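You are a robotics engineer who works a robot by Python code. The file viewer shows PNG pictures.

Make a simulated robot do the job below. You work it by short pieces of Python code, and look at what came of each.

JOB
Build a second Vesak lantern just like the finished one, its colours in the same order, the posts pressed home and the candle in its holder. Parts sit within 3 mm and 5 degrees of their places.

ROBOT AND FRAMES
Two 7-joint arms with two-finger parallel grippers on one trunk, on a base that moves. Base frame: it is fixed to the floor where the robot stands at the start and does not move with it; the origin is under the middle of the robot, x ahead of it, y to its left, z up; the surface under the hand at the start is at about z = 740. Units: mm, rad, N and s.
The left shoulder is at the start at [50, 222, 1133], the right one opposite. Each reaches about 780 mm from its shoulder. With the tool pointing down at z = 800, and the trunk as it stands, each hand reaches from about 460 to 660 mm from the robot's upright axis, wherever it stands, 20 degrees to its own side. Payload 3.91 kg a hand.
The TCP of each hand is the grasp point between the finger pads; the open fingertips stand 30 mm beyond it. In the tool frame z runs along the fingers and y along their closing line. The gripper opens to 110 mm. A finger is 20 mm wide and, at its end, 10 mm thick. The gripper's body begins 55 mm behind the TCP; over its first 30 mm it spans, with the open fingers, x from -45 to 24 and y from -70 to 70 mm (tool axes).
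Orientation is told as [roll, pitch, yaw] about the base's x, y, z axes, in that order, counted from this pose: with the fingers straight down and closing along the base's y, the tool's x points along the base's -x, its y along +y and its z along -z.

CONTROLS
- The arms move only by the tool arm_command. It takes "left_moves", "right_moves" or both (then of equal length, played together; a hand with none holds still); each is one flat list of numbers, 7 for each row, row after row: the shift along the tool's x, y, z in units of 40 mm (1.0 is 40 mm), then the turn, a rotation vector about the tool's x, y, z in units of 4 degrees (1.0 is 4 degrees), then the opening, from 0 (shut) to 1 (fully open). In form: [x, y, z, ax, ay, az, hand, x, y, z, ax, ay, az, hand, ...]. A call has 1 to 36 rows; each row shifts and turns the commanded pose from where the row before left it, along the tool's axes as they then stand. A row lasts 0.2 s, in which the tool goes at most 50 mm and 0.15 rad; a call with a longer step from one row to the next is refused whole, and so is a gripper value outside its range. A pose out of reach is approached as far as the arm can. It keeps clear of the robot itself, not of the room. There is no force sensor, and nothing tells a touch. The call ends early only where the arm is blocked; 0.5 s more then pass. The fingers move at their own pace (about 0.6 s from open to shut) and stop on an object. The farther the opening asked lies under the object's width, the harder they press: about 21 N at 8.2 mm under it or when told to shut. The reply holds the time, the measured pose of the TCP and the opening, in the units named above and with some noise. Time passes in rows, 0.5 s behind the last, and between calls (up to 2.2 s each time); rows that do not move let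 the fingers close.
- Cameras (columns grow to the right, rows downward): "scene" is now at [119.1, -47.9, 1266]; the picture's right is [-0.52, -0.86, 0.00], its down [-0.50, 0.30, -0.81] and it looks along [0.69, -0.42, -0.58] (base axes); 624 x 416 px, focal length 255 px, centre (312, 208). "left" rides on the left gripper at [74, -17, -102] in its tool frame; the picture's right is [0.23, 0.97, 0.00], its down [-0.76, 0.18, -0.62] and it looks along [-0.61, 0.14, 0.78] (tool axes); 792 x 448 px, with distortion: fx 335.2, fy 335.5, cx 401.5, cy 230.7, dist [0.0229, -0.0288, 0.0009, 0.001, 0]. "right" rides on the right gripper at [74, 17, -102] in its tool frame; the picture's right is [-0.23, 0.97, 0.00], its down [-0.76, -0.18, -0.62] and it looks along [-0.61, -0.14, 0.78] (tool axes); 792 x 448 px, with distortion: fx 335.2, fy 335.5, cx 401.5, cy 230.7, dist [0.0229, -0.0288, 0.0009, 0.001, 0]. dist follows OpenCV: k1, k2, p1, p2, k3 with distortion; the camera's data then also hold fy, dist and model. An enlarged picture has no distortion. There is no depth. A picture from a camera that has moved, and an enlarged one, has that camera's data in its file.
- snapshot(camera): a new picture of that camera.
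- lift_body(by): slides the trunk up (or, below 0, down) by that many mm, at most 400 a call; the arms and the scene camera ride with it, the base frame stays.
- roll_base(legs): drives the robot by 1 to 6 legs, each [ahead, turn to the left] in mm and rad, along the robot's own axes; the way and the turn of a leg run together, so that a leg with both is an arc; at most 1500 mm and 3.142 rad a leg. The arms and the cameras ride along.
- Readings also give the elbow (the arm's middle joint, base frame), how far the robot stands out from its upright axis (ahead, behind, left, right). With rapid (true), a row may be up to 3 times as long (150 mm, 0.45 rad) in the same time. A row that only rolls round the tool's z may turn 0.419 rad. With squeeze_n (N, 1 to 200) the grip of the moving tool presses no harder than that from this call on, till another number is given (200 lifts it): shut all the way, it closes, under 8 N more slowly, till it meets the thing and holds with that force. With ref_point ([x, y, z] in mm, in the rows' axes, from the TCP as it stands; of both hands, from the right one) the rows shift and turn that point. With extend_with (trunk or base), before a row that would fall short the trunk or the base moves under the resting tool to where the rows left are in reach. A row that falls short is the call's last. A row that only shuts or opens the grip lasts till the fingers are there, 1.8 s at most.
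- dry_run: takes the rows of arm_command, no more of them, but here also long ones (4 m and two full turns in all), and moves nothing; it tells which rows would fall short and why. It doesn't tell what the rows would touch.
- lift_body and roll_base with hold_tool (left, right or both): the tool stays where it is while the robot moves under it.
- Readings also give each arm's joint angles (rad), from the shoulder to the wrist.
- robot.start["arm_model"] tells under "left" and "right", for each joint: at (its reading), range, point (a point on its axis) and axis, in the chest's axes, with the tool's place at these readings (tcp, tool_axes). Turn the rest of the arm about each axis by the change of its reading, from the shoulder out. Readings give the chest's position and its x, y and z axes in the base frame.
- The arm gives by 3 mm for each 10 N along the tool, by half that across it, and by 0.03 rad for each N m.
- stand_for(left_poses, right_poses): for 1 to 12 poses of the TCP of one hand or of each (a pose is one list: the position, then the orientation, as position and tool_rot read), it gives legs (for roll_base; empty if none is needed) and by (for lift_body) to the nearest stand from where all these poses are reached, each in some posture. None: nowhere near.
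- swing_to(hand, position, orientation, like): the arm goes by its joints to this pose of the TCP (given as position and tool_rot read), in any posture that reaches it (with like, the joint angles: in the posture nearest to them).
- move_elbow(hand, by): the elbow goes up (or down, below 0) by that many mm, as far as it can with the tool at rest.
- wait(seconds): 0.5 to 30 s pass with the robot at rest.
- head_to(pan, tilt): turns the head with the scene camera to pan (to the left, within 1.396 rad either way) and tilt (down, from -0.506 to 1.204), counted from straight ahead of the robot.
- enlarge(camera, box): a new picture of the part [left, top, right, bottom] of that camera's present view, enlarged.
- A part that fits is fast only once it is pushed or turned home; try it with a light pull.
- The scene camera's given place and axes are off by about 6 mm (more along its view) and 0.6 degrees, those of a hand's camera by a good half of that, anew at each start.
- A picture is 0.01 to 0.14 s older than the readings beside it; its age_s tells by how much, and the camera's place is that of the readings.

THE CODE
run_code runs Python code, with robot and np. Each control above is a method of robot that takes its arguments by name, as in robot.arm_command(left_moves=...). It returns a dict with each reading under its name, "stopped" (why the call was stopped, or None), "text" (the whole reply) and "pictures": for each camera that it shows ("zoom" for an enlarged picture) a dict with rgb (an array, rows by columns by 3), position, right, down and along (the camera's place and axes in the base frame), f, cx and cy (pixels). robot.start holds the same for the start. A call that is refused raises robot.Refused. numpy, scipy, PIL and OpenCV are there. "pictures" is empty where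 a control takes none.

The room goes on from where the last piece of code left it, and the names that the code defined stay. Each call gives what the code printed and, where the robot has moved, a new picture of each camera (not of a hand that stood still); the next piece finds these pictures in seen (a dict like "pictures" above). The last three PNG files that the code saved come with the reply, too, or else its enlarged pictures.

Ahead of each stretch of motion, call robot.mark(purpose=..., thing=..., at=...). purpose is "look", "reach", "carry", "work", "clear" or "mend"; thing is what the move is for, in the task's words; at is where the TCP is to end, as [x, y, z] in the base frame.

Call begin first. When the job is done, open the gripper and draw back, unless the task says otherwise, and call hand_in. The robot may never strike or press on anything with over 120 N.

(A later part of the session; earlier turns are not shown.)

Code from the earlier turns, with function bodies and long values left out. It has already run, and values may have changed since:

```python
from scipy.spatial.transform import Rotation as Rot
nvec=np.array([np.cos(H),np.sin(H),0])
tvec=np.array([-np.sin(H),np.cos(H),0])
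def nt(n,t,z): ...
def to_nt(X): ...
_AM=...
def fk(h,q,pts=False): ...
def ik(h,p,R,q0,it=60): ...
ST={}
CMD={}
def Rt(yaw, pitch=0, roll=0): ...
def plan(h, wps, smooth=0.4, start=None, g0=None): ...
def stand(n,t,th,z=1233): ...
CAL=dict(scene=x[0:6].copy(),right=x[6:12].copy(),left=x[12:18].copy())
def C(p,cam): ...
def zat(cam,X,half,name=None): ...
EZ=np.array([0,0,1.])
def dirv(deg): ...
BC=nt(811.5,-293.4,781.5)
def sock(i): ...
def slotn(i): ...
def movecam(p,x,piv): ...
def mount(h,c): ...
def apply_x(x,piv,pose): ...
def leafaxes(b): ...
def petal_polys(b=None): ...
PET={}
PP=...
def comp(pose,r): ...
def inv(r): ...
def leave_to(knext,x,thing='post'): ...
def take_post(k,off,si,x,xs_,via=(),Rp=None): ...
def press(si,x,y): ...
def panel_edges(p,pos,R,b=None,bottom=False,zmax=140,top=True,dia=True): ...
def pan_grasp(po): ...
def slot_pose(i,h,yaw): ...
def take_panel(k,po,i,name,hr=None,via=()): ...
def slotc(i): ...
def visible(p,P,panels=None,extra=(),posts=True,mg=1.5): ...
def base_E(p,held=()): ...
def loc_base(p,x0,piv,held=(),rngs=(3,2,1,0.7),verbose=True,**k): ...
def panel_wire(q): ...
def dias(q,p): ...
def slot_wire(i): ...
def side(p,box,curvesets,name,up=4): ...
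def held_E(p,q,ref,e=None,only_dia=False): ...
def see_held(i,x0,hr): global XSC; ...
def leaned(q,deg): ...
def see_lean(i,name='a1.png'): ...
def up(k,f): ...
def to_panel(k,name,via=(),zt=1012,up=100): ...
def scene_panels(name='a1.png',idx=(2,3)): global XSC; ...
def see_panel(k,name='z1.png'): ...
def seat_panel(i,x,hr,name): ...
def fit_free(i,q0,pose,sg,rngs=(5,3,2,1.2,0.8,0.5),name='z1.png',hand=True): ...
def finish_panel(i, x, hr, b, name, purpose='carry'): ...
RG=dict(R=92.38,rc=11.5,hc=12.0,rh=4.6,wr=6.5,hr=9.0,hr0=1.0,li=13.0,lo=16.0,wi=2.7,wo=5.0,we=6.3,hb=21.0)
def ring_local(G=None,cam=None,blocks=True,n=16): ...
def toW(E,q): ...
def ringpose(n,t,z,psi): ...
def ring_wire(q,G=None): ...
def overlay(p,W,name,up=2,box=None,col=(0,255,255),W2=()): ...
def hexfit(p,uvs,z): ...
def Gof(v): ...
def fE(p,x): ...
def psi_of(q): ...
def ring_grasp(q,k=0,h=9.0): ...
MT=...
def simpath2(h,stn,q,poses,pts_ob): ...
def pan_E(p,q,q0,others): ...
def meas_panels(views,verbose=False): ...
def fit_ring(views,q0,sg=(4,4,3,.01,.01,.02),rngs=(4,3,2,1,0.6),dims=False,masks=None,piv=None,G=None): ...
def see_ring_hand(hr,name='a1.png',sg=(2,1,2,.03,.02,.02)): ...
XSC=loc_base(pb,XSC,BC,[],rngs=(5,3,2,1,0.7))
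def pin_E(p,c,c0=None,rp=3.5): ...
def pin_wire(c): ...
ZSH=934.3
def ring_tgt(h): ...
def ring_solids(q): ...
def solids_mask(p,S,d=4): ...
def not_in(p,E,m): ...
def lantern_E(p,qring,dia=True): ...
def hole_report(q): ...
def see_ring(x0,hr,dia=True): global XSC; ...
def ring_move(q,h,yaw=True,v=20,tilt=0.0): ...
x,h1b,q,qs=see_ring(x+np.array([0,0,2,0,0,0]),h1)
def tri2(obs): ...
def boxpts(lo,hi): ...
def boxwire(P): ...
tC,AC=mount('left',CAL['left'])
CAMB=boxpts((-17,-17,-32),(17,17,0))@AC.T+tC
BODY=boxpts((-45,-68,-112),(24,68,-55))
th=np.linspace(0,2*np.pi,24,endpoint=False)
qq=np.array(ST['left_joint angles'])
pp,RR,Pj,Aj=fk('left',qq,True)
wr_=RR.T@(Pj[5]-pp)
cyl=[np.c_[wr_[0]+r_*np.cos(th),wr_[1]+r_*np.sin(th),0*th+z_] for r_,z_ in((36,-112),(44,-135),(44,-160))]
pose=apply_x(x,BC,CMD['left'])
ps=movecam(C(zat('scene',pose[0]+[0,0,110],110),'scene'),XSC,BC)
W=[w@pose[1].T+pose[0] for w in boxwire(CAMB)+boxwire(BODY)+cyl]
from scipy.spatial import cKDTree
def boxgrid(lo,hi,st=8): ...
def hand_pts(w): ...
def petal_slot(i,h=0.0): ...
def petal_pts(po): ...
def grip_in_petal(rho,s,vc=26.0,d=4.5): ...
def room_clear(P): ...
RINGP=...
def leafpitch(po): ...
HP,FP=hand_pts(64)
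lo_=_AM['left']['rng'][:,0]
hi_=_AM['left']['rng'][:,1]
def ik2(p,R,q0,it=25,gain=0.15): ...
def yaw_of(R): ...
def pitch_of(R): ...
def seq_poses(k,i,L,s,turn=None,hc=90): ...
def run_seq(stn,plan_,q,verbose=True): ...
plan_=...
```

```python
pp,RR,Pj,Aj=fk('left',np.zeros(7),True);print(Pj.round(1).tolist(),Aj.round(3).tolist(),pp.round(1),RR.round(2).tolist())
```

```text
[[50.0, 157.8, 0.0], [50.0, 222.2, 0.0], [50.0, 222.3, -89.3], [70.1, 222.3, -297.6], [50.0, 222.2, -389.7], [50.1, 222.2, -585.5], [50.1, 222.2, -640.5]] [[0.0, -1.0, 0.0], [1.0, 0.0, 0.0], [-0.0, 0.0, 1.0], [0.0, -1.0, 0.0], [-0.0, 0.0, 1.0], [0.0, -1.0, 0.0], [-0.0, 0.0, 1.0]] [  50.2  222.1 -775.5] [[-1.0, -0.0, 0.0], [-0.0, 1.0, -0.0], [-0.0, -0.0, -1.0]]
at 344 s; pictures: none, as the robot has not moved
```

```python
import warnings;warnings.filterwarnings('ignore')
S0=np.array([50,222.2,0.]);e0=np.array([20.1,0,-297.6]);f0=np.array([-20.0,0,-287.9]);T0=np.diag([-1.,1,-1])
_q4=np.linspace(0.14,2.9,400);_d=np.array([np.linalg.norm(e0+Rot.from_euler('y',-a).apply(f0)) for a in _q4])
PSI=np.radians(np.arange(-180,180,5))
wrap=lambda a:(a+np.pi)%(2*np.pi)-np.pi
def aik(stn,P,R,psi=PSI):
    c,Rc=stn;p=Rc.T@(P-c);Rl=Rc.T@R;W=p-Rl[:,2]*190-S0;d=np.linalg.norm(W)
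    if d>_d[0]: return None
    q4=np.interp(-d,-_d,_q4);R4=Rot.from_euler('y',-q4);w0=e0+R4.apply(f0);u0=w0/d;v0=e0-u0*(u0@e0);v0/=np.linalg.norm(v0);B0=np.array([u0,v0,np.cross(u0,v0)]).T
    u=W/d;up_=EZ-u*u[2];up_/=np.linalg.norm(up_);lf=np.cross(up_,u)
    v=np.outer(np.cos(psi),up_)+np.outer(np.sin(psi),lf);B=np.stack([np.tile(u,(len(psi),1)),v,np.cross(u,v)],-1);R1=Rot.from_matrix(B@B0.T)
    a=R1.as_euler('YXZ');sh=[np.c_[-a[:,0],a[:,1],a[:,2]],np.c_[wrap(-a[:,0]+np.pi),wrap(np.pi-a[:,1]),wrap(a[:,2]+np.pi)]]
    b=((R1*R4).inv()*Rot.from_matrix(Rl@T0.T)).as_euler('ZYZ');wr=[np.c_[b[:,0],-b[:,1],b[:,2]],np.c_[wrap(b[:,0]+np.pi),b[:,1],wrap(b[:,2]+np.pi)]]
    Q=np.array([[np.c_[s_,np.full(len(psi),q4),w_] for w_ in wr] for s_ in sh])  # shoulder branch, wrist branch, psi, 7
    E=(R1.apply(e0)+S0)@Rc.T+c
    return Q,E,(W+S0)@Rc.T+c,S0@Rc.T+c
stn=(np.array(ST['chest position']),np.array(ST['chest axes']).reshape(3,3).T)
Q,E,W,S=aik(stn,*CMD['left']);j=np.linalg.norm(E-np.array(ST['left_elbow']),axis=1).argmin();print(np.degrees(PSI[j]),Q[1,0,j].round(2).tolist(),ST['left_joint angles'])
def rngs_(ok):
    out=[];d=np.degrees(PSI).round().astype(int);i=0
    while i<len(ok):
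        if ok[i]:
            j=i
            while j+1<len(ok) and ok[j+1]:j+=1
            out.append('%d..%d'%(d[i],d[j]));i=j
        i+=1
    return ','.join(out) or '-'
def feas(stn,P,R,mg=0.06,ob=None,clr=75):
    r=aik(stn,P,R)
    if r is None: return 'far'
    Q,E,W,S=r;M=np.minimum(Q-lo_,hi_-Q).min(-1)>mg;M&=np.abs(PSI)<=np.radians(110)
    if ob is not None:
        f=np.linspace(0,1,8)[:,None,None];pts=np.concatenate([S+(E-S)*f,E+(W-E)*f]);M&=ob.query(pts.reshape(-1,3))[0].reshape(16,-1).min(0)>clr
    return ' '.join('%s[%s]'%(nm,rngs_(M[a,b])) for a,b,nm in((1,0,'Hi'),(0,0,'Lo'),(1,1,'Hi+'),(0,1,'Lo+')) if M[a,b].any()) or 'none'
obR=cKDTree(RINGP);obA=cKDTree(np.vstack([RINGP]+[petal_pts(petal_slot(j)) for j in range(6)]))
for t_,z_ in ((-413,1160),(-300,1130),(-200,1130)):
    stn=stand(289,t_,-84,z_);print('STAND',t_,z_)
    for k,L,s in (('pr2',38,-1),('pr2',30,1),('pb2',22,1),('pb1',37,-1),('pb1',23,1),('pr1',37,-1),('py1',37,-1),('py2',37,-1),('py2',23,1)):
        print('  pick',k,s,feas(stn,*comp(PET[k],grip_in_petal(L+leafpitch(PET[k]),s)),ob=obR if k in('pr2','pb2') else obA))
    for i in range(6):
        for rho,s in ((30,-1),(16,1))+(((1,1),) if i in (2,5) else ()):
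            g=grip_in_petal(rho,s);print('  slot',i,'s',s,'rho',rho,'| h0',feas(stn,*comp(petal_slot(i),g),ob=obA),'| h80',feas(stn,*comp(petal_slot(i,80),g),ob=obA))
```

```text
45.0 [-0.72, 2.32, 0.27, 1.61, 2.18, -1.03, 0.32] [-0.719, 2.334, 0.253, 1.604, 2.194, -1.018, 0.307]
STAND -413 1160
  pick pr2 -1 Lo[-110..-55,35..90] Lo+[-110..-50,35..90]
  pick pr2 1 Lo[-110..-50,35..90] Lo+[-110..-45,35..90]
  pick pb2 1 Lo[-110..-60,20..110] Lo+[-110..-60,20..110]
  pick pb1 -1 Lo[-110..-50,45..60] Lo+[-110..-45,45..60]
  pick pb1 1 Hi[-5..55] Lo[-110..-35,20..25] Hi+[-5..55] Lo+[-110..-30,20..25]
  pick pr1 -1 Hi[15..50] Lo[-110..-50] Lo+[-110..-50]
  pick py1 -1 Lo[-100..-55,55..60] Lo+[-100..-55,55..60]
  pick py2 -1 Lo[55..65] Lo+[55..65]
  pick py2 1 Hi[35..50] Lo[-75..-70] Hi+[35..50] Lo+[-75..-70]
  slot 0 s -1 rho 30 | h0 Hi[-65..-40] Lo[-110..-35,-25..-25] Hi+[-40..-40] Lo+[-40..-25] | h80 Hi[-70..-70] Lo[-110..-40,-20..-20] Lo+[-50..-20]
  slot 0 s 1 rho 16 | h0 Hi[-45..-20] Lo[-45..-20] Hi+[-60..-20] Lo+[-110..-20] | h80 Lo[-60..-50,-40..-20] Lo+[-110..-20]
  slot 1 s -1 rho 30 | h0 Hi[-65..-35] Lo[-110..-30] Hi+[-65..-35] Lo+[-110..-30] | h80 Hi[-75..-65] Lo[-110..-25] Hi+[-75..-65] Lo+[-110..-25]
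  slot 1 s 1 rho 16 | h0 Hi[-65..-20] Lo[-110..-30] Hi+[-65..-20] Lo+[-110..-30] | h80 Hi[-70..-60] Lo[-110..-25] Hi+[-70..-60] Lo+[-110..-25]
  slot 2 s -1 rho 30 | h0 Hi[-70..-25] Lo[-80..-35] Hi+[-70..-25] Lo+[-80..-35] | h80 Hi[-75..-50] Lo[-75..-30] Hi+[-75..-50] Lo+[-75..-30]
  slot 2 s 1 rho 16 | h0 Hi[-70..-15] Lo[-70..-40] Hi+[-70..-15] Lo+[-70..-40] | h80 Hi[-65..-35] Lo[-65..-35] Hi+[-65..-35] Lo+[-65..-35]
  slot 2 s 1 rho 1 | h0 none | h80 Hi[-50..-25] Lo[-50..-45] Hi+[-50..-25] Lo+[-50..-45]
  slot 3 s -1 rho 30 | h0 Hi[-20..-15] Hi+[-70..-15] Lo+[-70..-35] | h80 Hi+[-60..-40] Lo+[-60..-35]
  slot 3 s 1 rho 16 | h0 Hi[-55..0] Lo[-55..-45] Hi+[-10..0] | h80 Hi[-45..-20] Lo[-45..-40] Hi+[-25..-20]
  slot 4 s -1 rho 30 | h0 Hi[-70..-30] Lo[-95..-30] Hi+[-70..-10] Lo+[-95..-30] | h80 Hi[-75..-40] Lo[-85..-40] Hi+[-75..-40] Lo+[-85..-30]
  slot 4 s 1 rho 16 | h0 Hi[-65..-35] Lo[-85..-35] Hi+[-65..-15,20..20] Lo+[-85..-35] | h80 Hi[-75..-45] Lo[-75..-45] Hi+[-75..-15] Lo+[-75..-35]
  slot 5 s -1 rho 30 | h0 Hi[-65..-50] Lo[-110..-50] Hi+[-65..-20] Lo+[-110..-25] | h80 Hi[-75..-55] Lo[-110..-55] Hi+[-75..-55] Lo+[-110..-25]
  slot 5 s 1 rho 16 | h0 Hi[-25..25] Lo[-110..-65,-25..-20] Hi+[-60..25] Lo+[-110..-20] | h80 Lo[-110..-70,-25..-20] Hi+[-65..-45] Lo+[-110..-20]
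  slot 5 s 1 rho 1 | h0 none | h80 Hi[-35..25] Lo[-110..-85,-35..-20] Hi+[-60..25] Lo+[-110..-20]
STAND -300 1130
  pick pr2 -1 Lo[-110..-60,35..75] Lo+[-110..-45,35..75]
  pick pr2 1 Lo[-110..-50,40..80] Lo+[-110..-45,40..80]
  pick pb2 1 far
  pick pb1 -1 Lo[-110..-50,45..45] Lo+[-110..-40,45..45]
  pick pb1 1 Hi[10..45] Lo[-110..-40] Hi+[10..45] Lo+[-110..-35]
  pick pr1 -1 Lo[-110..-45] Lo+[-110..-40]
  pick py1 -1 Lo[-80..-45,55..55] Lo+[-80..-45]
  pick py2 -1 Lo[55..65] Lo+[55..65]
  pick py2 1 Hi[20..35] Hi+[20..35]
  slot 0 s -1 rho 30 | h0 Lo[-110..-45,-25..-15] Lo+[-110..-15] | h80 Lo[-110..-50,-20..-15] Lo+[-100..-15]
  slot 0 s 1 rho 16 | h0 Hi[40..65] Lo[-110..-60,-40..-10] Hi+[40..65] Lo+[-110..-10] | h80 Lo[-110..-65,-35..-15] Lo+[-110..-15]
  slot 1 s -1 rho 30 | h0 Lo[-110..-15] Lo+[-110..-15] | h80 Lo[-110..-15] Lo+[-110..-15]
  slot 1 s 1 rho 16 | h0 none | h80 none
  slot 2 s -1 rho 30 | h0 Lo[-90..-20] Lo+[-90..-20] | h80 Lo[-85..-20] Lo+[-85..-20]
  slot 2 s 1 rho 16 | h0 Hi[-65..-65] Lo[-75..-20] Hi+[-65..-65] Lo+[-75..-20] | h80 Lo[-70..-20] Lo+[-70..-20]
  slot 2 s 1 rho 1 | h0 none | h80 Lo[-55..-25] Lo+[-55..-25]
  slot 3 s -1 rho 30 | h0 Lo[-45..-20] Lo+[-70..-20] | h80 Lo[-60..-20] Lo+[-60..-20]
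  slot 3 s 1 rho 16 | h0 Hi[-55..-20] Lo[-55..-25] Hi+[-25..-20] Lo+[-25..-25] | h80 Lo[-45..-25] Lo+[-45..-25]
  slot 4 s -1 rho 30 | h0 Lo[-85..-25] Lo+[-85..-20] | h80 Lo[-70..-25] Lo+[-70..-20]
  slot 4 s 1 rho 16 | h0 Hi[-60..-20] Lo[-70..-20] Hi+[-60..-25,10..25] Lo+[-70..-25] | h80 Lo[-55..-30] Lo+[-55..-25]
  slot 5 s -1 rho 30 | h0 Lo[-110..-50] Lo+[-110..-15] | h80 Lo[-110..-60] Lo+[-110..-15]
  slot 5 s 1 rho 16 | h0 Hi[10..55] Lo[-110..-60,-10..-10] Hi+[10..10,55..55] Lo+[-110..-10] | h80 Lo[-110..-75] Lo+[-110..-15]
  slot 5 s 1 rho 1 | h0 none | h80 Hi[20..25] Lo[-110..-85,-20..-10] Lo+[-110..-10]
STAND -200 1130
  pick pr2 -1 far
  pick pr2 1 far
  pick pb2 1 far
  pick pb1 -1 Lo[-110..-55] Lo+[-110..-45]
  pick pb1 1 Lo[-110..-40] Lo+[-110..-40]
  pick pr1 -1 Lo[-110..-50] Lo+[-110..-45]
  pick py1 -1 Lo[-110..-105,-95..-45,50..50] Lo+[-110..-105,-95..-45]
  pick py2 -1 Lo[-45..-45,50..65] Lo+[-45..-45,50..65]
  pick py2 1 Lo[55..60] Lo+[55..60]
  slot 0 s -1 rho 30 | h0 Hi[40..70] Lo[-110..-50,-20..-5] Hi+[40..70] Lo+[-110..-5] | h80 Hi[55..65] Lo[-110..-55,-20..-15] Hi+[55..65] Lo+[-110..-15]
  slot 0 s 1 rho 16 | h0 Hi[20..60] Lo[-110..-65,-35..5] Hi+[20..60] Lo+[-110..5] | h80 Hi[40..50] Lo[-110..-70,-35..-5] Hi+[40..50] Lo+[-110..-5]
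  slot 1 s -1 rho 30 | h0 Hi[50..100] Lo[-110..-10] Hi+[50..100] Lo+[-110..-10] | h80 Hi[70..95] Lo[-110..-30] Hi+[70..95] Lo+[-110..-40,-25..-15]
  slot 1 s 1 rho 16 | h0 Hi[35..95] Lo[-110..-5] Hi+[35..95] Lo+[-110..-50,-30..-25,-5..-5] | h80 Hi[60..90] Lo[-110..-15] Hi+[60..90] Lo+[-110..-35,-25..-15]
  slot 2 s -1 rho 30 | h0 Hi[75..110] Lo[-105..-10] Hi+[75..110] Lo+[-105..-10] | h80 Hi[85..110] Lo[-95..-15] Hi+[85..110] Lo+[-95..-15]
  slot 2 s 1 rho 16 | h0 Lo[-100..-10] Lo+[-100..-10] | h80 Hi[110..110] Lo[-90..-15] Hi+[110..110] Lo+[-90..-15]
  slot 2 s 1 rho 1 | h0 none | h80 none
  slot 3 s -1 rho 30 | h0 Hi[70..110] Lo[-70..-10] Hi+[70..110] Lo+[-70..-10] | h80 Hi[85..110] Lo[-65..-15] Hi+[85..110] Lo+[-65..-15]
  slot 3 s 1 rho 16 | h0 Lo[-60..-15] Lo+[-60..-15] | h80 Hi[105..110] Lo[-50..-15] Hi+[105..110] Lo+[-50..-15]
  slot 4 s -1 rho 30 | h0 Hi[45..110] Lo[-75..-40] Hi+[40..110] Lo+[-75..-10] | h80 Hi[65..110] Lo[-60..-45] Hi+[65..110] Lo+[-60..-15]
  slot 4 s 1 rho 16 | h0 Hi[55..110] Lo[-60..-5] Hi+[0..110] Lo+[-60..-40] | h80 Hi[70..110] Lo[-45..-10] Hi+[45..110] Lo+[-45..-45]
  slot 5 s -1 rho 30 | h0 Hi[35..75] Lo[-110..-45] Hi+[30..75] Lo+[-110..-5] | h80 Hi[55..60] Lo[-105..-55] Hi+[55..60] Lo+[-105..-10]
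  slot 5 s 1 rho 16 | h0 Hi[10..60] Lo[-110..-55,5..5] Hi+[35..60] Lo+[-110..0] | h80 Hi[35..45] Lo[-105..-70] Hi+[40..45] Lo+[-105..-5]
  slot 5 s 1 rho 1 | h0 none | h80 Hi[10..20] Lo[-105..-85,0..5] Lo+[-105..0]
at 344 s; pictures: none, as the robot has not moved
```

```python
def foot_gap(n,t,th_,hx=170,hy=190):
    # gap between the base's footprint and the two table tops
    c,s_=np.cos(np.radians(th_)),np.sin(np.radians(th_));u=np.linspace(-1,1,41)
    B=np.vstack([np.c_[u*hx,0*u+k*hy] for k in(1,-1)]+[np.c_[0*u+k*hx,u*hy] for k in(1,-1)]);Pn=n+B[:,0]*c-B[:,1]*s_;Pt=t+B[:,0]*s_+B[:,1]*c
    g1=np.hypot(np.clip(505-Pn,0,None),np.clip(-513-Pt,0,None)).min();g2=np.hypot(np.clip(582-Pn,0,None),np.clip(Pt+610,0,None)).min()
    return round(g1),round(g2)
def feas2(stn,P,R,ob,mg=0.06,clr=75):
    r=feas(stn,P,R,mg,ob,clr);return ' '.join(x_ for x_ in r.split(' ') if '+' not in x_) or 'flip only'
for n_,t_,h_,z_ in ((345,-715,-20,1110),(320,-680,-35,1130),(325,-560,0,1110)):
    stn=stand(n_,t_,h_,z_);print('STAND',n_,t_,h_,z_,'gap',foot_gap(n_,t_,h_),'shoulder',to_nt(stn[0]+stn[1]@S0).round())
    for k,L,s in (('pr2',38,-1),('pb2',22,1),('pb1',37,-1),('pr1',37,-1),('py1',37,-1),('py2',37,-1)):
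        print('  pick',k,s,feas2(stn,*comp(PET[k],grip_in_petal(L+leafpitch(PET[k]),s)),ob=obR if k in('pr2','pb2') else obA))
    for i in range(6):
        for rho,s in ((30,-1),(16,1))+(((1,1),) if i in (2,5) else ()):
            g=grip_in_petal(rho,s);o_=obR if rho==1 else obA;print('  slot',i,'s',s,'rho',rho,'| h0',feas2(stn,*comp(petal_slot(i),g),ob=o_),'| h80',feas2(stn,*comp(petal_slot(i,80),g),ob=o_))
```

```text
STAND 345 -715 -20 1110 gap (55, 17) shoulder [ 468. -523. 1110.]
  pick pr2 -1 Lo[-110..-55,40..110]
  pick pb2 1 far
  pick pb1 -1 Lo[-50..-50,50..55]
  pick pr1 -1 Lo[55..55]
  pick py1 -1 Lo[60..65]
  pick py2 -1 Lo[65..65]
  slot 0 s -1 rho 30 | h0 Hi[25..105] Lo[-110..-35,-15..10,105..105] | h80 Hi[35..95] Lo[-110..-40,-15..0]
  slot 0 s 1 rho 16 | h0 Hi[25..95] Lo[-50..-50,-35..10] | h80 Hi[35..90] Lo[-60..-50,-30..0]
  slot 1 s -1 rho 30 | h0 Hi[25..110] Lo[-110..5,110..110] | h80 Hi[40..110] Lo[-110..-5]
  slot 1 s 1 rho 16 | h0 Hi[25..110] Lo[-110..5,110..110] | h80 Hi[40..110] Lo[-110..-5]
  slot 2 s -1 rho 30 | h0 Hi[20..20,50..110] Lo[-80..5,110..110] | h80 Hi[55..110] Lo[-70..0]
  slot 2 s 1 rho 16 | h0 Hi[10..35,65..110] Lo[-65..5,110..110] | h80 Hi[30..35,65..110] Lo[-60..-5]
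  slot 2 s 1 rho 1 | h0 Hi[-10..50,80..110] Lo[-50..5,105..110] | h80 Hi[15..50,80..110] Lo[-50..0]
  slot 3 s -1 rho 30 | h0 Hi[50..110] Lo[-30..0,105..110] | h80 Hi[60..105] Lo[-45..0]
  slot 3 s 1 rho 16 | h0 Hi[-10..10,65..110] Lo[-40..10,100..110] | h80 Hi[5..10,75..105] Lo[-20..10]
  slot 4 s -1 rho 30 | h0 Hi[40..65] Lo[-85..-40] | h80 Hi[40..45] Lo[-70..-45]
  slot 4 s 1 rho 16 | h0 Hi[15..35] Lo[-65..-45] | h80 none
  slot 5 s -1 rho 30 | h0 Hi[20..65] Lo[-110..-55,-15..10] | h80 Hi[30..55] Lo[-110..-60,-15..10]
  slot 5 s 1 rho 16 | h0 Hi[15..50] Lo[-110..-70,-25..-5] | h80 Hi[25..40] Lo[-110..-75,-25..0]
  slot 5 s 1 rho 1 | h0 Hi[10..35] Lo[-110..-85,-40..-20] | h80 Hi[20..25] Lo[-110..-90,-40..-10]
STAND 320 -680 -35 1130 gap (53, 14) shoulder [ 488. -527. 1130.]
  pick pr2 -1 Lo[-110..-55,40..105]
  pick pb2 1 Lo[-110..-45,35..110]
  pick pb1 -1 Lo[-110..-50,50..55]
  pick pr1 -1 Lo[-60..-50,55..55]
  pick py1 -1 Lo[60..60]
  pick py2 -1 Lo[60..65]
  slot 0 s -1 rho 30 | h0 Hi[25..105] Lo[-110..-35,-20..0] | h80 Hi[45..95] Lo[-110..-35,-15..-10]
  slot 0 s 1 rho 16 | h0 Hi[15..100] Lo[-90..-55,-45..5] | h80 Hi[40..90] Lo[-50..-45,-30..-5]
  slot 1 s -1 rho 30 | h0 Hi[30..110] Lo[-110..-5] | h80 Hi[55..110] Lo[-110..-10]
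  slot 1 s 1 rho 16 | h0 Hi[25..110] Lo[-110..-5] | h80 Hi[60..110] Lo[-110..-10]
  slot 2 s -1 rho 30 | h0 Hi[15..20,50..110] Lo[-80..-10] | h80 Hi[55..110] Lo[-70..-10]
  slot 2 s 1 rho 16 | h0 Hi[-20..35,65..110] Lo[-65..-10] | h80 Hi[65..110] Lo[-60..-15]
  slot 2 s 1 rho 1 | h0 Hi[-50..50,80..110] Lo[-50..-10] | h80 Hi[20..50,80..110] Lo[-45..-15]
  slot 3 s -1 rho 30 | h0 Hi[-5..0,50..110] Lo[-25..-5] | h80 Hi[55..105] Lo[-35..-10]
  slot 3 s 1 rho 16 | h0 Hi[-45..5,60..110] Lo[-45..0,110..110] | h80 Hi[-15..10,70..105] Lo[-30..-5]
  slot 4 s -1 rho 30 | h0 Hi[35..70] Lo[-95..-40] | h80 Hi[40..55] Lo[-80..-45]
  slot 4 s 1 rho 16 | h0 Hi[15..45] Lo[-80..-45] | h80 Hi[15..20] Lo[-60..-55]
  slot 5 s -1 rho 30 | h0 Hi[10..70] Lo[-110..-55,-15..5] | h80 Hi[30..60] Lo[-110..-60,-15..-5]
  slot 5 s 1 rho 16 | h0 Hi[0..55] Lo[-110..-65,-25..15] | h80 Hi[20..45] Lo[-110..-70,-30..5]
  slot 5 s 1 rho 1 | h0 Hi[-10..40] Lo[-110..-80,-40..30] | h80 Hi[10..30] Lo[-110..-85,-40..15]
STAND 325 -560 0 1110 gap (10, 87) shoulder [ 375. -338. 1110.]
  pick pr2 -1 far
  pick pb2 1 far
  pick pb1 -1 far
  pick pr1 -1 Lo[40..70,100..110]
  pick py1 -1 Lo[40..65]
  pick py2 -1 Lo[40..65]
  slot 0 s -1 rho 30 | h0 Hi[60..65] Lo[50..85] | h80 Hi[60..75] Lo[50..75]
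  slot 0 s 1 rho 16 | h0 Lo[45..70] | h80 Hi[65..65] Lo[45..65]
  slot 1 s -1 rho 30 | h0 Hi[50..70] Lo[55..110] | h80 Hi[50..80] Lo[55..110]
  slot 1 s 1 rho 16 | h0 Hi[45..70] Lo[55..110] | h80 Hi[50..80] Lo[55..110]
  slot 2 s -1 rho 30 | h0 Hi[45..75] Lo[60..110] | h80 Hi[50..85] Lo[60..110]
  slot 2 s 1 rho 16 | h0 Hi[50..65] Lo[-40..-40,65..65] | h80 Hi[50..70] Lo[-35..-35,65..70]
  slot 2 s 1 rho 1 | h0 Hi[35..60,70..70] Lo[-45..-40,70..85] | h80 Hi[35..50,65..80] Lo[-40..-35,70..80]
  slot 3 s -1 rho 30 | h0 Hi[55..70] Lo[-40..-40,55..110] | h80 Hi[60..80] Lo[-45..-35,60..110]
  slot 3 s 1 rho 16 | h0 Lo[-50..-35,70..110] | h80 Hi[75..75] Lo[-40..-35,75..110]
  slot 4 s -1 rho 30 | h0 Hi[60..60] Lo[-40..-40,50..80] | h80 Lo[50..60]
  slot 4 s 1 rho 16 | h0 Lo[45..50] | h80 none
  slot 5 s -1 rho 30 | h0 flip only | h80 none
  slot 5 s 1 rho 16 | h0 none | h80 none
  slot 5 s 1 rho 1 | h0 none | h80 none
at 344 s; pictures: none, as the robot has not moved
```

```python
def bestm(stn,P,R,br=(0,0),lo=-110,hi=-20):
    r=aik(stn,P,R)
    if r is None: return -1,0,0
    Q=r[0][br];Mj=np.minimum(Q-lo_,hi_-Q);Mj[:,3]=np.minimum(Q[:,3]-0.3,hi_[3]-Q[:,3]);M=Mj.min(-1);M[(PSI<np.radians(lo))|(PSI>np.radians(hi))]=-9;j=M.argmax()
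    return M[j],round(np.degrees(PSI[j])),Mj[j].argmin()+1
for h_,n_ in ((-84,289),):
  for t_ in (-340,-400,-460,-520):
    for z_ in (1100,1160):
        stn=stand(n_,t_,h_,z_);s1=[];s2=[]
        for k,L,s in (('pr2',38,-1),('pb2',22,1),('pb1',37,-1),('pr1',37,-1),('py1',37,-1),('py1',23,1),('py2',37,-1),('py2',23,1)):
            m,ps_,j=bestm(stn,*comp(PET[k],grip_in_petal(L+leafpitch(PET[k]),s)));s1.append('%s%+d %.2f(%d,j%d)'%(k,s,m,ps_,j))
        for i in range(6):
            for rho,s in ((30,-1),(16,1))+(((1,1),) if i in (2,5) else ()):
                g=grip_in_petal(rho,s);m,ps_,j=min(bestm(stn,*comp(petal_slot(i,h),g)) for h in (0,70));s2.append('%d%+d/%d %.2f(%d,j%d)'%(i,s,rho,m,ps_,j))
        print('STAND',t_,z_);print('   ',' '.join(s1));print('   ',' '.join(s2))
```

```text
STAND -340 1100
    pr2-1 0.68(-110,j4) pb2+1 0.23(-110,j4) pb1-1 0.61(-85,j2) pr1-1 0.43(-70,j2) py1-1 0.23(-60,j2) py1+1 0.29(-60,j3) py2-1 0.05(-50,j2) py2+1 0.08(-55,j2)
    0-1/30 0.29(-110,j4) 0+1/16 0.23(-80,j4) 1-1/30 0.19(-110,j4) 1+1/16 0.03(-110,j4) 2-1/30 0.27(-70,j4) 2+1/16 0.19(-60,j4) 2+1/1 0.16(-45,j4) 3-1/30 0.16(-30,j7) 3+1/16 0.16(-35,j6) 4-1/30 0.20(-55,j6) 4+1/16 0.10(-45,j5) 5-1/30 0.42(-95,j6) 5+1/16 0.38(-105,j5) 5+1/1 0.28(-110,j5)
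STAND -340 1160
    pr2-1 0.48(-110,j4) pb2+1 -1.00(0,j0) pb1-1 0.62(-95,j2) pr1-1 0.40(-80,j2) py1-1 0.24(-65,j2) py1+1 0.28(-70,j2) py2-1 0.04(-55,j2) py2+1 0.07(-60,j2)
    0-1/30 0.27(-110,j4) 0+1/16 0.24(-80,j4) 1-1/30 0.17(-110,j4) 1+1/16 0.03(-110,j4) 2-1/30 0.24(-75,j4) 2+1/16 0.19(-60,j4) 2+1/1 0.15(-45,j4) 3-1/30 0.08(-25,j7) 3+1/16 0.22(-40,j6) 4-1/30 0.34(-55,j5) 4+1/16 0.23(-50,j5) 5-1/30 0.43(-105,j4) 5+1/16 0.47(-100,j5) 5+1/1 0.40(-110,j6)
STAND -400 1100
    pr2-1 0.80(-110,j3) pb2+1 0.48(-110,j4) pb1-1 0.63(-90,j3) pr1-1 0.45(-75,j3) py1-1 0.27(-65,j3) py1+1 0.27(-80,j4) py2-1 0.06(-55,j3) py2+1 0.05(-70,j4)
    0-1/30 0.34(-110,j4) 0+1/16 0.26(-55,j4) 1-1/30 0.27(-105,j4) 1+1/16 0.10(-110,j4) 2-1/30 0.37(-60,j4) 2+1/16 0.28(-45,j1) 2+1/1 0.12(-45,j1) 3-1/30 0.07(-30,j1) 3+1/16 0.06(-35,j1) 4-1/30 0.21(-60,j6) 4+1/16 0.09(-55,j5) 5-1/30 0.49(-95,j5) 5+1/16 0.44(-105,j5) 5+1/1 0.34(-110,j5)
STAND -400 1160
    pr2-1 0.64(-110,j4) pb2+1 0.23(-110,j4) pb1-1 0.63(-100,j2) pr1-1 0.44(-85,j2) py1-1 0.24(-75,j2) py1+1 0.31(-80,j3) py2-1 0.06(-60,j3) py2+1 0.11(-70,j2)
    0-1/30 0.32(-110,j4) 0+1/16 0.26(-55,j4) 1-1/30 0.24(-110,j4) 1+1/16 0.11(-110,j4) 2-1/30 0.35(-65,j4) 2+1/16 0.32(-50,j4) 2+1/1 0.12(-50,j6) 3-1/30 0.02(-75,j7) 3+1/16 0.12(-45,j6) 4-1/30 0.33(-60,j5) 4+1/16 0.20(-60,j6) 5-1/30 0.49(-105,j4) 5+1/16 0.53(-105,j6) 5+1/1 0.45(-110,j5)
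STAND -460 1100
    pr2-1 0.68(-110,j7) pb2+1 0.61(-110,j4) pb1-1 0.66(-100,j3) pr1-1 0.49(-90,j2) py1-1 0.27(-80,j4) py1+1 0.20(-110,j4) py2-1 0.07(-70,j4) py2+1 -0.03(-105,j4)
    0-1/30 0.44(-110,j4) 0+1/16 0.28(-50,j7) 1-1/30 0.39(-95,j4) 1+1/16 0.22(-110,j4) 2-1/30 0.30(-55,j1) 2+1/16 0.15(-50,j1) 2+1/1 -0.01(-55,j6) 3-1/30 0.00(-65,j7) 3+1/16 -0.05(-45,j6) 4-1/30 0.20(-65,j6) 4+1/16 0.08(-60,j5) 5-1/30 0.54(-95,j6) 5+1/16 0.51(-105,j5) 5+1/1 0.40(-110,j5)
STAND -460 1160
    pr2-1 0.59(-110,j3) pb2+1 0.41(-110,j4) pb1-1 0.65(-110,j2) pr1-1 0.46(-95,j3) py1-1 0.29(-85,j3) py1+1 0.34(-95,j3) py2-1 0.06(-75,j2) py2+1 0.14(-90,j2)
    0-1/30 0.41(-110,j4) 0+1/16 0.27(-35,j1) 1-1/30 0.36(-100,j4) 1+1/16 0.23(-110,j4) 2-1/30 0.32(-55,j1) 2+1/16 0.19(-60,j6) 2+1/1 -0.03(-60,j6) 3-1/30 -0.01(-65,j7) 3+1/16 0.02(-50,j1) 4-1/30 0.33(-65,j6) 4+1/16 0.18(-65,j6) 5-1/30 0.58(-100,j4) 5+1/16 0.61(-105,j6) 5+1/1 0.49(-110,j5)
STAND -520 1100
    pr2-1 0.53(-95,j3) pb2+1 0.67(-110,j4) pb1-1 0.64(-110,j7) pr1-1 0.49(-110,j4) py1-1 0.21(-110,j4) py1+1 0.17(-110,j4) py2-1 -0.00(-100,j4) py2+1 -0.06(-110,j4)
    0-1/30 0.57(-110,j4) 0+1/16 0.18(-90,j7) 1-1/30 0.49(-80,j6) 1+1/16 0.38(-90,j4) 2-1/30 0.12(-65,j6) 2+1/16 -0.03(-60,j1) 2+1/1 -0.40(-85,j6) 3-1/30 -0.06(-60,j7) 3+1/16 -0.29(-65,j6) 4-1/30 0.21(-65,j6) 4+1/16 0.07(-65,j6) 5-1/30 0.56(-95,j6) 5+1/16 0.57(-105,j5) 5+1/1 0.45(-110,j5)
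STAND -520 1160
    pr2-1 0.49(-110,j3) pb2+1 0.48(-110,j4) pb1-1 0.55(-110,j3) pr1-1 0.49(-110,j3) py1-1 0.29(-105,j2) py1+1 0.32(-110,j3) py2-1 0.10(-95,j3) py2+1 0.12(-110,j4)
    0-1/30 0.55(-110,j4) 0+1/16 0.30(-60,j7) 1-1/30 0.52(-85,j4) 1+1/16 0.39(-90,j4) 2-1/30 0.19(-65,j1) 2+1/16 -0.01(-65,j1) 2+1/1 -0.36(-80,j6) 3-1/30 0.02(-65,j6) 3+1/16 -0.23(-70,j6) 4-1/30 0.29(-70,j6) 4+1/16 0.18(-65,j6) 5-1/30 0.65(-90,j5) 5+1/16 0.66(-105,j6) 5+1/1 0.48(-105,j3)
at 344 s; pictures: none, as the robot has not moved
```

```python
def allb(stn,P,R,ob,mg=0.12,clr=85):
    return feas(stn,P,R,mg,ob,clr)
for n_,t_,h_,z_ in ((262,-130,-80,1160),(275,-200,-82,1160),(250,-260,-84,1160),(240,-400,-84,1160)):
    stn=stand(n_,t_,h_,z_);print('STAND',n_,t_,h_,z_,'gap',foot_gap(n_,t_,h_),'shoulder',to_nt(stn[0]+stn[1]@S0).round())
    for k,L,s in (('py1',37,-1),('py1',23,1),('py2',37,-1),('py2',23,1)):
        print('  pick',k,s,allb(stn,*comp(PET[k],grip_in_petal(L+leafpitch(PET[k]),s)),ob=obR))
    for i in (0,3):
        for rho,s in ((30,-1),(16,1)):
            g=grip_in_petal(rho,s);print('  slot',i,'s',s,'rho',rho,'| h0',allb(stn,*comp(petal_slot(i),g),ob=obR),'| h40',allb(stn,*comp(petal_slot(i,40),g),ob=obR))
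```

```text
STAND 262 -130 -80 1160 gap (26, 361) shoulder [ 490. -141. 1160.]
  pick py1 -1 Lo[-110..-50,40..85] Lo+[-110..-45,40..85]
  pick py1 1 Lo[-110..-45] Lo+[-110..-45,45..70]
  pick py2 -1 Lo[-55..-45,45..95] Lo+[-55..-45]
  pick py2 1 Lo+[50..85]
  slot 0 s -1 rho 30 | h0 Hi[25..70] Lo[-110..-55,-15..5] Hi+[25..70] Lo+[-110..5] | h40 Hi[30..65] Lo[-110..-55,-15..5] Hi+[30..65] Lo+[-110..5]
  slot 0 s 1 rho 16 | h0 Hi[20..55] Lo[-110..-65,-25..-15] Hi+[20..35] Lo+[-110..-15] | h40 Hi[25..50] Lo[-110..-70,-25..-10] Hi+[25..50] Lo+[-110..-10]
  slot 3 s -1 rho 30 | h0 Hi[50..110] Lo[-75..0,110..110] Hi+[25..110] Lo+[-75..0,110..110] | h40 Hi[50..110] Lo[-75..-5] Hi+[35..110] Lo+[-75..-5]
  slot 3 s 1 rho 16 | h0 Hi[10..35,65..110] Lo[-60..0,110..110] Hi+[10..110] Lo+[-60..0,110..110] | h40 Hi[30..35,65..110] Lo[-60..-5] Hi+[30..110] Lo+[-60..-5]
STAND 275 -200 -82 1160 gap (18, 284) shoulder [ 502. -219. 1160.]
  pick py1 -1 Lo[-90..-50,50..75] Lo+[-90..-50]
  pick py1 1 Lo[-80..-50] Lo+[-80..-50,55..70]
  pick py2 -1 Lo[50..85]
  pick py2 1 Lo[55..80] Lo+[55..80]
  slot 0 s -1 rho 30 | h0 Hi[30..70] Lo[-110..-50,-20..-5] Hi+[30..70] Lo+[-110..-5] | h40 Hi[40..65] Lo[-110..-55,-20..-10] Hi+[40..65] Lo+[-110..-10]
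  slot 0 s 1 rho 16 | h0 Hi[20..55] Lo[-110..-65,-30..10] Hi+[20..30] Lo+[-110..10] | h40 Hi[30..55] Lo[-110..-65,-30..0] Hi+[30..55] Lo+[-110..0]
  slot 3 s -1 rho 30 | h0 Hi[50..110] Lo[-70..-10] Hi+[50..110] Lo+[-70..-10] | h40 Hi[70..110] Lo[-65..-15] Hi+[70..110] Lo+[-65..-15]
  slot 3 s 1 rho 16 | h0 Hi[25..35,65..75] Lo[-55..-15] Hi+[25..75] Lo+[-55..-15] | h40 Lo[-55..-15] Lo+[-55..-15]
STAND 250 -260 -84 1160 gap (48, 237) shoulder [ 476. -286. 1160.]
  pick py1 -1 Lo[-110..-50,50..80] Lo+[-110..-50]
  pick py1 1 Lo[-110..-50] Lo+[-110..-50,55..75]
  pick py2 -1 Lo[-55..-55,55..85] Lo+[-55..-55,55..75]
  pick py2 1 Lo[-55..-55,60..75] Lo+[-55..-55,60..85]
  slot 0 s -1 rho 30 | h0 Hi[45..75] Lo[-110..-50,-20..-10] Hi+[45..75] Lo+[-110..-10] | h40 Hi[65..70] Lo[-110..-50,-20..-15] Hi+[65..70] Lo+[-110..-15]
  slot 0 s 1 rho 16 | h0 Hi[15..60] Lo[-110..-65,-35..-5] Hi+[15..60] Lo+[-110..-5] | h40 Hi[35..55] Lo[-110..-65,-35..-10] Hi+[35..55] Lo+[-110..-10]
  slot 3 s -1 rho 30 | h0 Lo[-70..-20] Lo+[-70..-20] | h40 Lo[-65..-20] Lo+[-65..-20]
  slot 3 s 1 rho 16 | h0 Hi[-55..5] Lo[-55..-20] Hi+[-30..5] Lo+[-30..-20] | h40 Lo[-50..-25] Lo+[-45..-25]
STAND 240 -400 -84 1160 gap (62, 148) shoulder [ 466. -426. 1160.]
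  pick py1 -1 Hi[40..40] Lo[-110..-60,55..80] Lo+[-110..-60]
  pick py1 1 Lo[-110..-50] Hi+[0..60] Lo+[-110..-50,30..30]
  pick py2 -1 Lo[-70..-65,55..85] Lo+[-70..-65,55..75]
  pick py2 1 Hi[15..55] Lo[-85..-65] Hi+[15..55] Lo+[-85..-65,80..85]
  slot 0 s -1 rho 30 | h0 Hi[-60..-45] Lo[-110..-40,-25..-25] Hi+[-60..-45] Lo+[-60..-25] | h40 Lo[-110..-45] Lo+[-60..-25]
  slot 0 s 1 rho 16 | h0 Lo[-80..-55,-40..-20] Lo+[-110..-20] | h40 Lo[-80..-55,-40..-20] Lo+[-110..-20]
  slot 3 s -1 rho 30 | h0 Hi[-25..-15] Hi+[-65..-15] Lo+[-65..-35] | h40 Hi[-30..-30] Hi+[-60..-30] Lo+[-60..-35]
  slot 3 s 1 rho 16 | h0 Hi[-50..5] Lo[-50..-45] Hi+[-20..5] | h40 Hi[-45..-10] Lo[-45..-45] Hi+[-25..-10]
at 344 s; pictures: none, as the robot has not moved
```

```python
def lantern_cloud(placed):
    P=[RINGP]+[petal_pts(petal_slot(j)) for j in placed]
    for z_ in np.arange(745,945,10): P.append(np.array([np.r_[BC[:2],z_]+(100 if z_>765 else 120)*dirv(a) for a in np.arange(0,360,8)]))
    P.append(np.array(MT));return cKDTree(np.vstack(P))
def Gpt(g): return 24*leafaxes(PP)[0]
def pose_at(G,yaw,pitch,g):
    # TCP pose that puts the grip point of the leaf at G
    R=Rt(yaw,pitch);return G-R@(g[1].T@(Gpt(g)-g[0])),R
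def G_of(pose,g): return pose[0]+pose[1]@(g[1].T@(Gpt(g)-g[0]))
def arc_wps(A,B,g,dy,keys,n=10,v=170,w=0.68,f0=0.0,f1=1.0):
    # keys: grip-point positions from A to B; the turn is spread over the way from share f0 to f1
    K=np.array([G_of(A,g)]+list(keys)+[G_of(B,g)]);s=np.r_[0,np.cumsum(np.linalg.norm(np.diff(K,axis=0),axis=1))];s/=s[-1]
    fs=np.unique(np.round(np.r_[s[1:],np.linspace(0,1,n+1)[1:]],3));ya,pa,pb_=yaw_of(A[1]),pitch_of(A[1]),pitch_of(B[1]);out=[]
    rA=Rot.from_matrix(Rt(ya,pa).T@A[1]).as_rotvec();rB=Rot.from_matrix(Rt(ya+dy,pb_).T@B[1]).as_rotvec()
    for f in fs:
        G=np.array([np.interp(f,s,K[:,j]) for j in range(3)]);a=np.clip((f-f0)/(f1-f0),0,1)
        R=Rt(ya+dy*a,pa+(pb_-pa)*a)@Rot.from_rotvec(rA*(1-a)+rB*a).as_matrix()
        out.append(dict(p=G-R@(g[1].T@(Gpt(g)-g[0])),R=R,v=v,w=w))
    return out
def dyaw(A,B,turn=0):
    d=(yaw_of(B[1])-yaw_of(A[1])+180)%360-180
    return d+360*turn if turn and np.sign(d)!=turn else d
def sim_rows(stn,q,start,wps,ob,g=None,w=64,name='',smooth=0.4):
    c,Rc=stn;pl=plan('left',wps,smooth,start=start,g0=0.5);HPs,FPs=hand_pts(w);em=0;mg=9;jm=0;ca=ch=cp_=cn=1e9;dq=0
    pet=petal_pts(inv(g)) if g is not None else None
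    for P,R,_ in pl:
        q2,e=ik('left',Rc.T@(P-c),Rc.T@R,q);dq=max(dq,np.abs(q2-q).max());q=q2;em=max(em,e);m=np.minimum(q-lo_,hi_-q)
        if m.min()<mg:mg=m.min();jm=m.argmin()+1
        Pj=fk('left',q,True)[2]@Rc.T+c;ca=min(ca,ob.query(np.vstack([np.linspace(Pj[1],Pj[3],10),np.linspace(Pj[3],Pj[5],10)]))[0].min())
        Hw=HPs@R.T+P;ch=min(ch,ob.query(Hw)[0].min());cn=min(cn,room_clear(Hw)[0])
        if pet is not None: cp_=min(cp_,ob.query(np.vstack([pet,FPs])@R.T+P)[0].min())
        else: cp_=min(cp_,ob.query(FPs@R.T+P)[0].min())
    print('%-12s rows %2d err %5.1f margin %.2f(j%d) dq %.2f | arm %3.0f body %3.0f fing/petal %3.0f next table %3.0f | q'%(name,len(pl),em,mg,jm,dq,ca,ch,cp_,cn),np.round(q,2).tolist(),'elbow',to_nt(Pj[3]).round().tolist())
    return q
JOBS={'py2':(3,37,-1,0),'py1':(0,37,-1,1),'pr2':(4,32,1,0),'pb2':(5,22,1,0),'pb1':(2,37,-1,0),'pr1':(1,37,-1,0)}
def job_g(k,po=None):
    i,L,s,turn=JOBS[k];return grip_in_petal(L+leafpitch(po or PET[k]),s,*((29,3.0) if k=='pb2' else (26,4.5)))
def carry_wps(k,A,B,g,hc):
    # A: grasp pose, B: hover pose over the slot
    i,L,s,turn=JOBS[k];A1=(A[0]+[0,0,35],A[1]);Ga=G_of(A1,g);Gb=G_of(B,g);zc=G_of(comp(petal_slot(i,hc),g),g)[2];B1=(B[0]+[0,0,max(12,zc-Gb[2]-25)],B[1])
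    out_=Ga-BC;out_[2]=0;d=np.linalg.norm(out_);k1=np.r_[(BC+out_/d*max(195,d*0.85))[:2],zc-35]
    k2=np.r_[(k1[:2]+Gb[:2])/2,zc+5];k3=np.r_[Gb[:2],zc]
    return [dict(p=A1[0],v=70)]+arc_wps(A1,B1,g,dyaw(A,B,turn),[k1,k2,k3],f1=0.95)+[dict(p=B[0],v=70)]
def return_wps(k,A,B,g,zc=1065,turn=0):
    # A: release pose, B: hover pose over petal k (g is k's grip)
    A1=(A[0]-A[1][:,2]*28+[0,0,28],A[1]);B1=(B[0]+[0,0,45],B[1]);Ga=G_of(A1,g);Gb=G_of(B1,g)
    out_=Gb-BC;out_[2]=0;d=np.linalg.norm(out_);k2=np.r_[(BC+out_/d*max(190,d*0.8))[:2],zc-25];k1=np.r_[Ga[:2]*0.85+k2[:2]*0.15,zc]
    return [dict(p=A1[0],v=90)]+arc_wps(A1,B1,g,dyaw(A,B,turn),[k1,k2],v=200,f0=0.03,f1=0.92)+[dict(p=B[0],v=110)]
def hover_pick(k,po=None):
    P,R=comp(po or PET[k],job_g(k,po));return P+[0,0,32],R
def q_of(stn,pose,psi,br=(0,0)): return aik(stn,*pose,psi=np.radians([psi]))[0][br][0]
stA=stand(268,-129,-84,1158);stB=stand(289,-398,-87,1158)
HC={'py2':30,'py1':95,'pr2':60,'pb2':95,'pb1':60,'pr1':95}
def sim_all(stn,ks,q,placed,prev=None):
    for k in ks:
        g=job_g(k);A=comp(PET[k],g);Hv=hover_pick(k);ob=lantern_cloud(placed);i=JOBS[k][0]
        if prev is not None: q=sim_rows(stn,q,prev,return_wps(k,prev,Hv,g,turn=-1 if k=='py1' and 0 else 0),ob,name='to '+k)
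        q=sim_rows(stn,q,Hv,[dict(p=A[0],v=60)],ob,name='down')
        B=comp(petal_slot(i,21),g);q=sim_rows(stn,q,A,carry_wps(k,A,B,g,HC[k]),ob,g,54,name=k+'>%d'%i)
        prev=comp(petal_slot(i),g);q=sim_rows(stn,q,B,[dict(p=prev[0],v=30)],ob,name='insert');placed=placed+[i]
    return q,prev
q=q_of(stA,hover_pick('py2'),-50);print(q.round(2))
q,prev=sim_all(stA,['py2','py1'],q,[])
q=q_of(stB,hover_pick('pr2'),-75)
q,prev=sim_all(stB,['pr2','pb2','pb1','pr1'],q,[3,0])
```

```text
[ 1.6 -0.2  2.4  1.2 -2.6 -1.2 -0.8]
down         rows  5 err   0.0 margin 0.16(j2) dq 0.03 | arm 239 body 124 fing/petal  80 next table  30 | q [1.48, -0.21, 2.37, 1.14, -2.56, -1.15, -0.81] elbow [476.0, -451.0, 1118.0]
py2>3        rows 16 err   0.0 margin 0.02(j1) dq 0.19 | arm 212 body  90 fing/petal  10 next table  32 | q [2.95, 0.47, 2.01, 2.04, -2.19, -0.79, -2.24] elbow [650.0, -198.0, 1409.0]
insert       rows  6 err   0.0 margin 0.02(j1) dq 0.02 | arm 208 body  78 fing/petal  28 next table 357 | q [2.94, 0.53, 2.03, 2.04, -2.17, -0.74, -2.3] elbow [666.0, -195.0, 1398.0]
to py1       rows 18 err   0.0 margin 0.02(j1) dq 0.15 | arm 188 body  61 fing/petal   5 next table  48 | q [1.47, -0.04, 2.25, 1.01, -2.55, -1.23, -0.95] elbow [529.0, -449.0, 1116.0]
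down         rows  5 err   0.0 margin 0.31(j3) dq 0.04 | arm 193 body  84 fing/petal  54 next table  29 | q [1.39, -0.0, 2.26, 0.9, -2.53, -1.24, -0.9] elbow [540.0, -442.0, 1091.0]
py1>0        rows 35 err   0.0 margin 0.07(j2) dq 0.10 | arm 169 body  41 fing/petal  10 next table  31 | q [1.69, -0.03, 1.58, 1.97, -2.21, -1.15, 1.03] elbow [537.0, -448.0, 1194.0]
insert       rows  6 err   0.0 margin 0.38(j2) dq 0.01 | arm 151 body  30 fing/petal  28 next table 327 | q [1.66, -0.02, 1.63, 1.97, -2.17, -1.12, 1.04] elbow [538.0, -449.0, 1184.0]
down         rows  5 err   0.0 margin 0.32(j3) dq 0.04 | arm 181 body 116 fing/petal 109 next table  36 | q [1.19, 0.82, 2.24, 0.95, -2.13, -0.76, 1.1] elbow [751.0, -596.0, 1075.0]
pr2>4        rows 22 err   0.0 margin 0.25(j5) dq 0.19 | arm 182 body  58 fing/petal  10 next table  38 | q [2.6, 0.86, 1.12, 1.88, -2.59, -1.49, -0.74] elbow [755.0, -510.0, 1317.0]
insert       rows  6 err   0.0 margin 0.27(j5) dq 0.01 | arm 164 body  44 fing/petal  17 next table 337 | q [2.6, 0.9, 1.16, 1.88, -2.57, -1.44, -0.73] elbow [761.0, -504.0, 1309.0]
to pb2       rows 20 err   0.0 margin 0.26(j5) dq 0.21 | arm 167 body  47 fing/petal   5 next table  57 | q [1.2, 0.87, 2.15, 0.7, -2.05, -1.19, 1.45] elbow [760.0, -587.0, 1083.0]
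down         rows  5 err   0.0 margin 0.32(j3) dq 0.05 | arm 174 body 156 fing/petal 137 next table  25 | q [1.05, 0.9, 2.25, 0.55, -2.03, -1.19, 1.53] elbow [763.0, -567.0, 1061.0]
pb2>5        rows 28 err   0.0 margin 0.02(j5) dq 0.24 | arm 122 body  34 fing/petal  10 next table  28 | q [1.72, 0.84, 1.74, 1.82, -2.81, -1.19, -1.4] elbow [758.0, -606.0, 1183.0]
insert       rows  6 err   0.0 margin 0.05(j5) dq 0.02 | arm 107 body  26 fing/petal  13 next table 312 | q [1.7, 0.86, 1.82, 1.8, -2.81, -1.17, -1.35] elbow [761.0, -602.0, 1176.0]
to pb1       rows 19 err   0.0 margin 0.03(j5) dq 0.16 | arm 110 body  26 fing/petal   5 next table  45 | q [1.54, 0.51, 2.28, 1.49, -2.5, -0.6, -1.62] elbow [685.0, -679.0, 1137.0]
down         rows  5 err   0.0 margin 0.22(j3) dq 0.03 | arm 210 body  90 fing/petal  54 next table  26 | q [1.43, 0.52, 2.35, 1.4, -2.48, -0.6, -1.57] elbow [688.0, -674.0, 1110.0]
pb1>2        rows 19 err   0.0 margin 0.02(j1) dq 0.17 | arm 171 body  43 fing/petal  10 next table  28 | q [2.95, 0.65, 0.95, 2.14, -1.68, -1.15, -2.41] elbow [709.0, -458.0, 1382.0]
insert       rows  6 err   0.0 margin 0.02(j1) dq 0.02 | arm 151 body  29 fing/petal  17 next table 343 | q [2.95, 0.72, 0.96, 2.14, -1.61, -1.15, -2.47] elbow [724.0, -455.0, 1369.0]
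to pr1       rows 21 err   0.0 margin 0.02(j1) dq 0.11 | arm 154 body  30 fing/petal   5 next table  48 | q [1.45, 0.19, 2.21, 1.82, -1.99, -0.61, -1.94] elbow [601.0, -718.0, 1112.0]
down         rows  5 err   0.0 margin 0.30(j3) dq 0.03 | arm 199 body  71 fing/petal  34 next table  29 | q [1.37, 0.2, 2.27, 1.74, -1.97, -0.6, -1.88] elbow [604.0, -712.0, 1088.0]
pr1>1        rows 28 err   0.0 margin 0.26(j4) dq 0.10 | arm 172 body  44 fing/petal  10 next table  31 | q [2.4, 0.74, 1.17, 2.25, -1.18, -0.94, -1.61] elbow [734.0, -559.0, 1317.0]
insert       rows  6 err   0.0 margin 0.26(j4) dq 0.02 | arm 152 body  29 fing/petal  17 next table 346 | q [2.4, 0.78, 1.22, 2.26, -1.09, -0.92, -1.67] elbow [743.0, -553.0, 1309.0]
at 344 s; pictures: none, as the robot has not moved
```

```python
qn=np.array(ST['left_joint angles']);stN=(np.array(ST['chest position']),np.array(ST['chest axes']).reshape(3,3).T)
up_pose=(CMD['left'][0]+[0,0,85],CMD['left'][1])
qu=sim_rows(stN,qn,CMD['left'],[dict(p=up_pose[0])],lantern_cloud([]),name='up',w=30)
for stA_ in (stand(268,-129,-84,1158),stand(255,-110,-80,1158),stand(275,-180,-84,1158)):
    print('A',to_nt(stA_[0]))
    pl_,Rl_=fk('left',qu);st0=(stA_[1]@pl_+stA_[0],stA_[1]@Rl_);Hv=hover_pick('py2')
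    q=sim_rows(stA_,qu,st0,[dict(p=Hv[0]+[0,0,60],R=Hv[1]),dict(p=Hv[0],v=110)],lantern_cloud([]),name='to py2')
    q,prev=sim_all(stA_,['py2','py1'],q,[])
```

```text
up           rows  5 err   0.0 margin 0.22(j2) dq 0.07 | arm 207 body  81 fing/petal   5 next table 335 | q [-0.54, 2.35, 0.27, 1.56, 2.26, -1.23, 0.27] elbow [699.0, -38.0, 1331.0]
A [ 268. -129. 1158.]
to py2       rows 11 err  68.6 margin 0.02(j2) dq 0.13 | arm 199 body 123 fing/petal  82 next table  49 | q [-1.13, 2.55, 0.25, 1.6, 2.2, -1.13, 0.04] elbow [681.0, -371.0, 1246.0]
down         rows  5 err  91.4 margin 0.02(j1) dq 0.03 | arm 186 body 124 fing/petal  80 next table  30 | q [-1.13, 2.55, 0.21, 1.64, 2.19, -1.04, 0.04] elbow [681.0, -371.0, 1246.0]
py2>3        rows 16 err  89.0 margin 0.02(j1) dq 0.31 | arm 187 body  90 fing/petal  10 next table  32 | q [0.97, 2.25, -1.24, 2.04, 2.27, -0.75, -0.74] elbow [721.0, 8.0, 1261.0]
insert       rows  6 err   0.0 margin 0.31(j2) dq 0.02 | arm 208 body  78 fing/petal  28 next table 357 | q [0.97, 2.23, -1.3, 2.04, 2.25, -0.69, -0.76] elbow [726.0, 4.0, 1257.0]
to py1       rows 18 err  68.7 margin 0.02(j1) dq 0.33 | arm 142 body  61 fing/petal   5 next table  48 | q [-1.13, 2.55, 0.08, 1.45, 2.28, -1.09, -0.2] elbow [683.0, -369.0, 1245.0]
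down         rows  5 err  91.5 margin 0.02(j1) dq 0.03 | arm 133 body  84 fing/petal  54 next table  29 | q [-1.13, 2.55, 0.05, 1.5, 2.28, -1.0, -0.18] elbow [684.0, -369.0, 1245.0]
py1>0        rows 35 err  89.1 margin 0.02(j1) dq 0.18 | arm 134 body  41 fing/petal  10 next table  31 | q [0.03, 2.41, -0.76, 1.97, 2.02, -1.36, 2.7] elbow [703.0, -142.0, 1371.0]
insert       rows  6 err   0.0 margin 0.16(j2) dq 0.01 | arm 153 body  30 fing/petal  28 next table 327 | q [-0.01, 2.37, -0.77, 1.97, 1.99, -1.32, 2.74] elbow [712.0, -149.0, 1361.0]
A [ 255. -110. 1158.]
to py2       rows 12 err  94.8 margin 0.02(j1) dq 0.14 | arm 187 body 121 fing/petal  82 next table  49 | q [-1.13, 2.55, 0.34, 1.56, 2.15, -1.17, 0.01] elbow [682.0, -323.0, 1247.0]
down         rows  5 err 115.9 margin 0.02(j1) dq 0.03 | arm 172 body 124 fing/petal  80 next table  30 | q [-1.13, 2.55, 0.29, 1.6, 2.14, -1.08, 0.02] elbow [683.0, -323.0, 1247.0]
py2>3        rows 16 err 113.7 margin 0.02(j1) dq 0.40 | arm 174 body  90 fing/petal  10 next table  32 | q [0.84, 2.08, -1.07, 1.95, 2.22, -0.76, -0.66] elbow [731.0, 15.0, 1252.0]
insert       rows  6 err   0.0 margin 0.49(j2) dq 0.01 | arm 208 body  78 fing/petal  28 next table 357 | q [0.83, 2.06, -1.12, 1.95, 2.2, -0.71, -0.69] elbow [735.0, 11.0, 1247.0]
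to py1       rows 18 err  94.6 margin 0.02(j1) dq 0.53 | arm 127 body  61 fing/petal   5 next table  48 | q [-1.13, 2.55, 0.19, 1.42, 2.21, -1.14, -0.2] elbow [684.0, -322.0, 1246.0]
down         rows  5 err 115.9 margin 0.02(j1) dq 0.03 | arm 118 body  84 fing/petal  54 next table  29 | q [-1.13, 2.55, 0.15, 1.46, 2.21, -1.05, -0.18] elbow [685.0, -321.0, 1245.0]
py1>0        rows 35 err 113.6 margin 0.02(j1) dq 0.17 | arm 119 body  41 fing/petal  10 next table  31 | q [-0.21, 2.44, -0.56, 1.84, 2.11, -1.34, 2.66] elbow [691.0, -147.0, 1369.0]
insert       rows  6 err   0.0 margin 0.13(j2) dq 0.01 | arm 153 body  30 fing/petal  28 next table 327 | q [-0.25, 2.4, -0.55, 1.84, 2.09, -1.3, 2.69] elbow [700.0, -154.0, 1360.0]
A [ 275. -180. 1158.]
to py2       rows 11 err  45.8 margin 0.02(j1) dq 0.12 | arm 211 body 123 fing/petal  82 next table  49 | q [-1.13, 2.55, 0.2, 1.71, 2.17, -1.06, 0.1] elbow [688.0, -421.0, 1246.0]
down         rows  5 err  70.3 margin 0.02(j1) dq 0.03 | arm 199 body 124 fing/petal  80 next table  30 | q [-1.13, 2.55, 0.16, 1.74, 2.16, -0.97, 0.11] elbow [689.0, -421.0, 1245.0]
py2>3        rows 16 err  67.7 margin 0.02(j1) dq 0.30 | arm 200 body  90 fing/petal  10 next table  32 | q [1.09, 2.41, -1.36, 2.11, 2.3, -0.8, -0.86] elbow [694.0, -2.0, 1258.0]
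insert       rows  6 err   0.0 margin 0.16(j2) dq 0.02 | arm 208 body  78 fing/petal  28 next table 357 | q [1.1, 2.39, -1.43, 2.12, 2.27, -0.75, -0.88] elbow [700.0, -5.0, 1253.0]
to py1       rows 18 err  44.0 margin 0.02(j1) dq 0.25 | arm 156 body  61 fing/petal   5 next table  48 | q [-1.13, 2.55, 0.02, 1.55, 2.28, -1.02, -0.16] elbow [691.0, -419.0, 1245.0]
down         rows  5 err  68.8 margin 0.02(j1) dq 0.03 | arm 147 body  84 fing/petal  54 next table  29 | q [-1.13, 2.55, -0.01, 1.6, 2.26, -0.93, -0.14] elbow [692.0, -419.0, 1244.0]
py1>0        rows 35 err  66.2 margin 0.02(j1) dq 0.18 | arm 148 body  41 fing/petal  10 next table  31 | q [0.31, 2.41, -0.96, 2.09, 1.86, -1.42, 2.71] elbow [706.0, -131.0, 1361.0]
insert       rows  6 err   0.0 margin 0.16(j2) dq 0.01 | arm 153 body  30 fing/petal  28 next table 327 | q [0.29, 2.36, -0.99, 2.09, 1.82, -1.38, 2.76] elbow [717.0, -138.0, 1352.0]
at 344 s; pictures: none, as the robot has not moved
```

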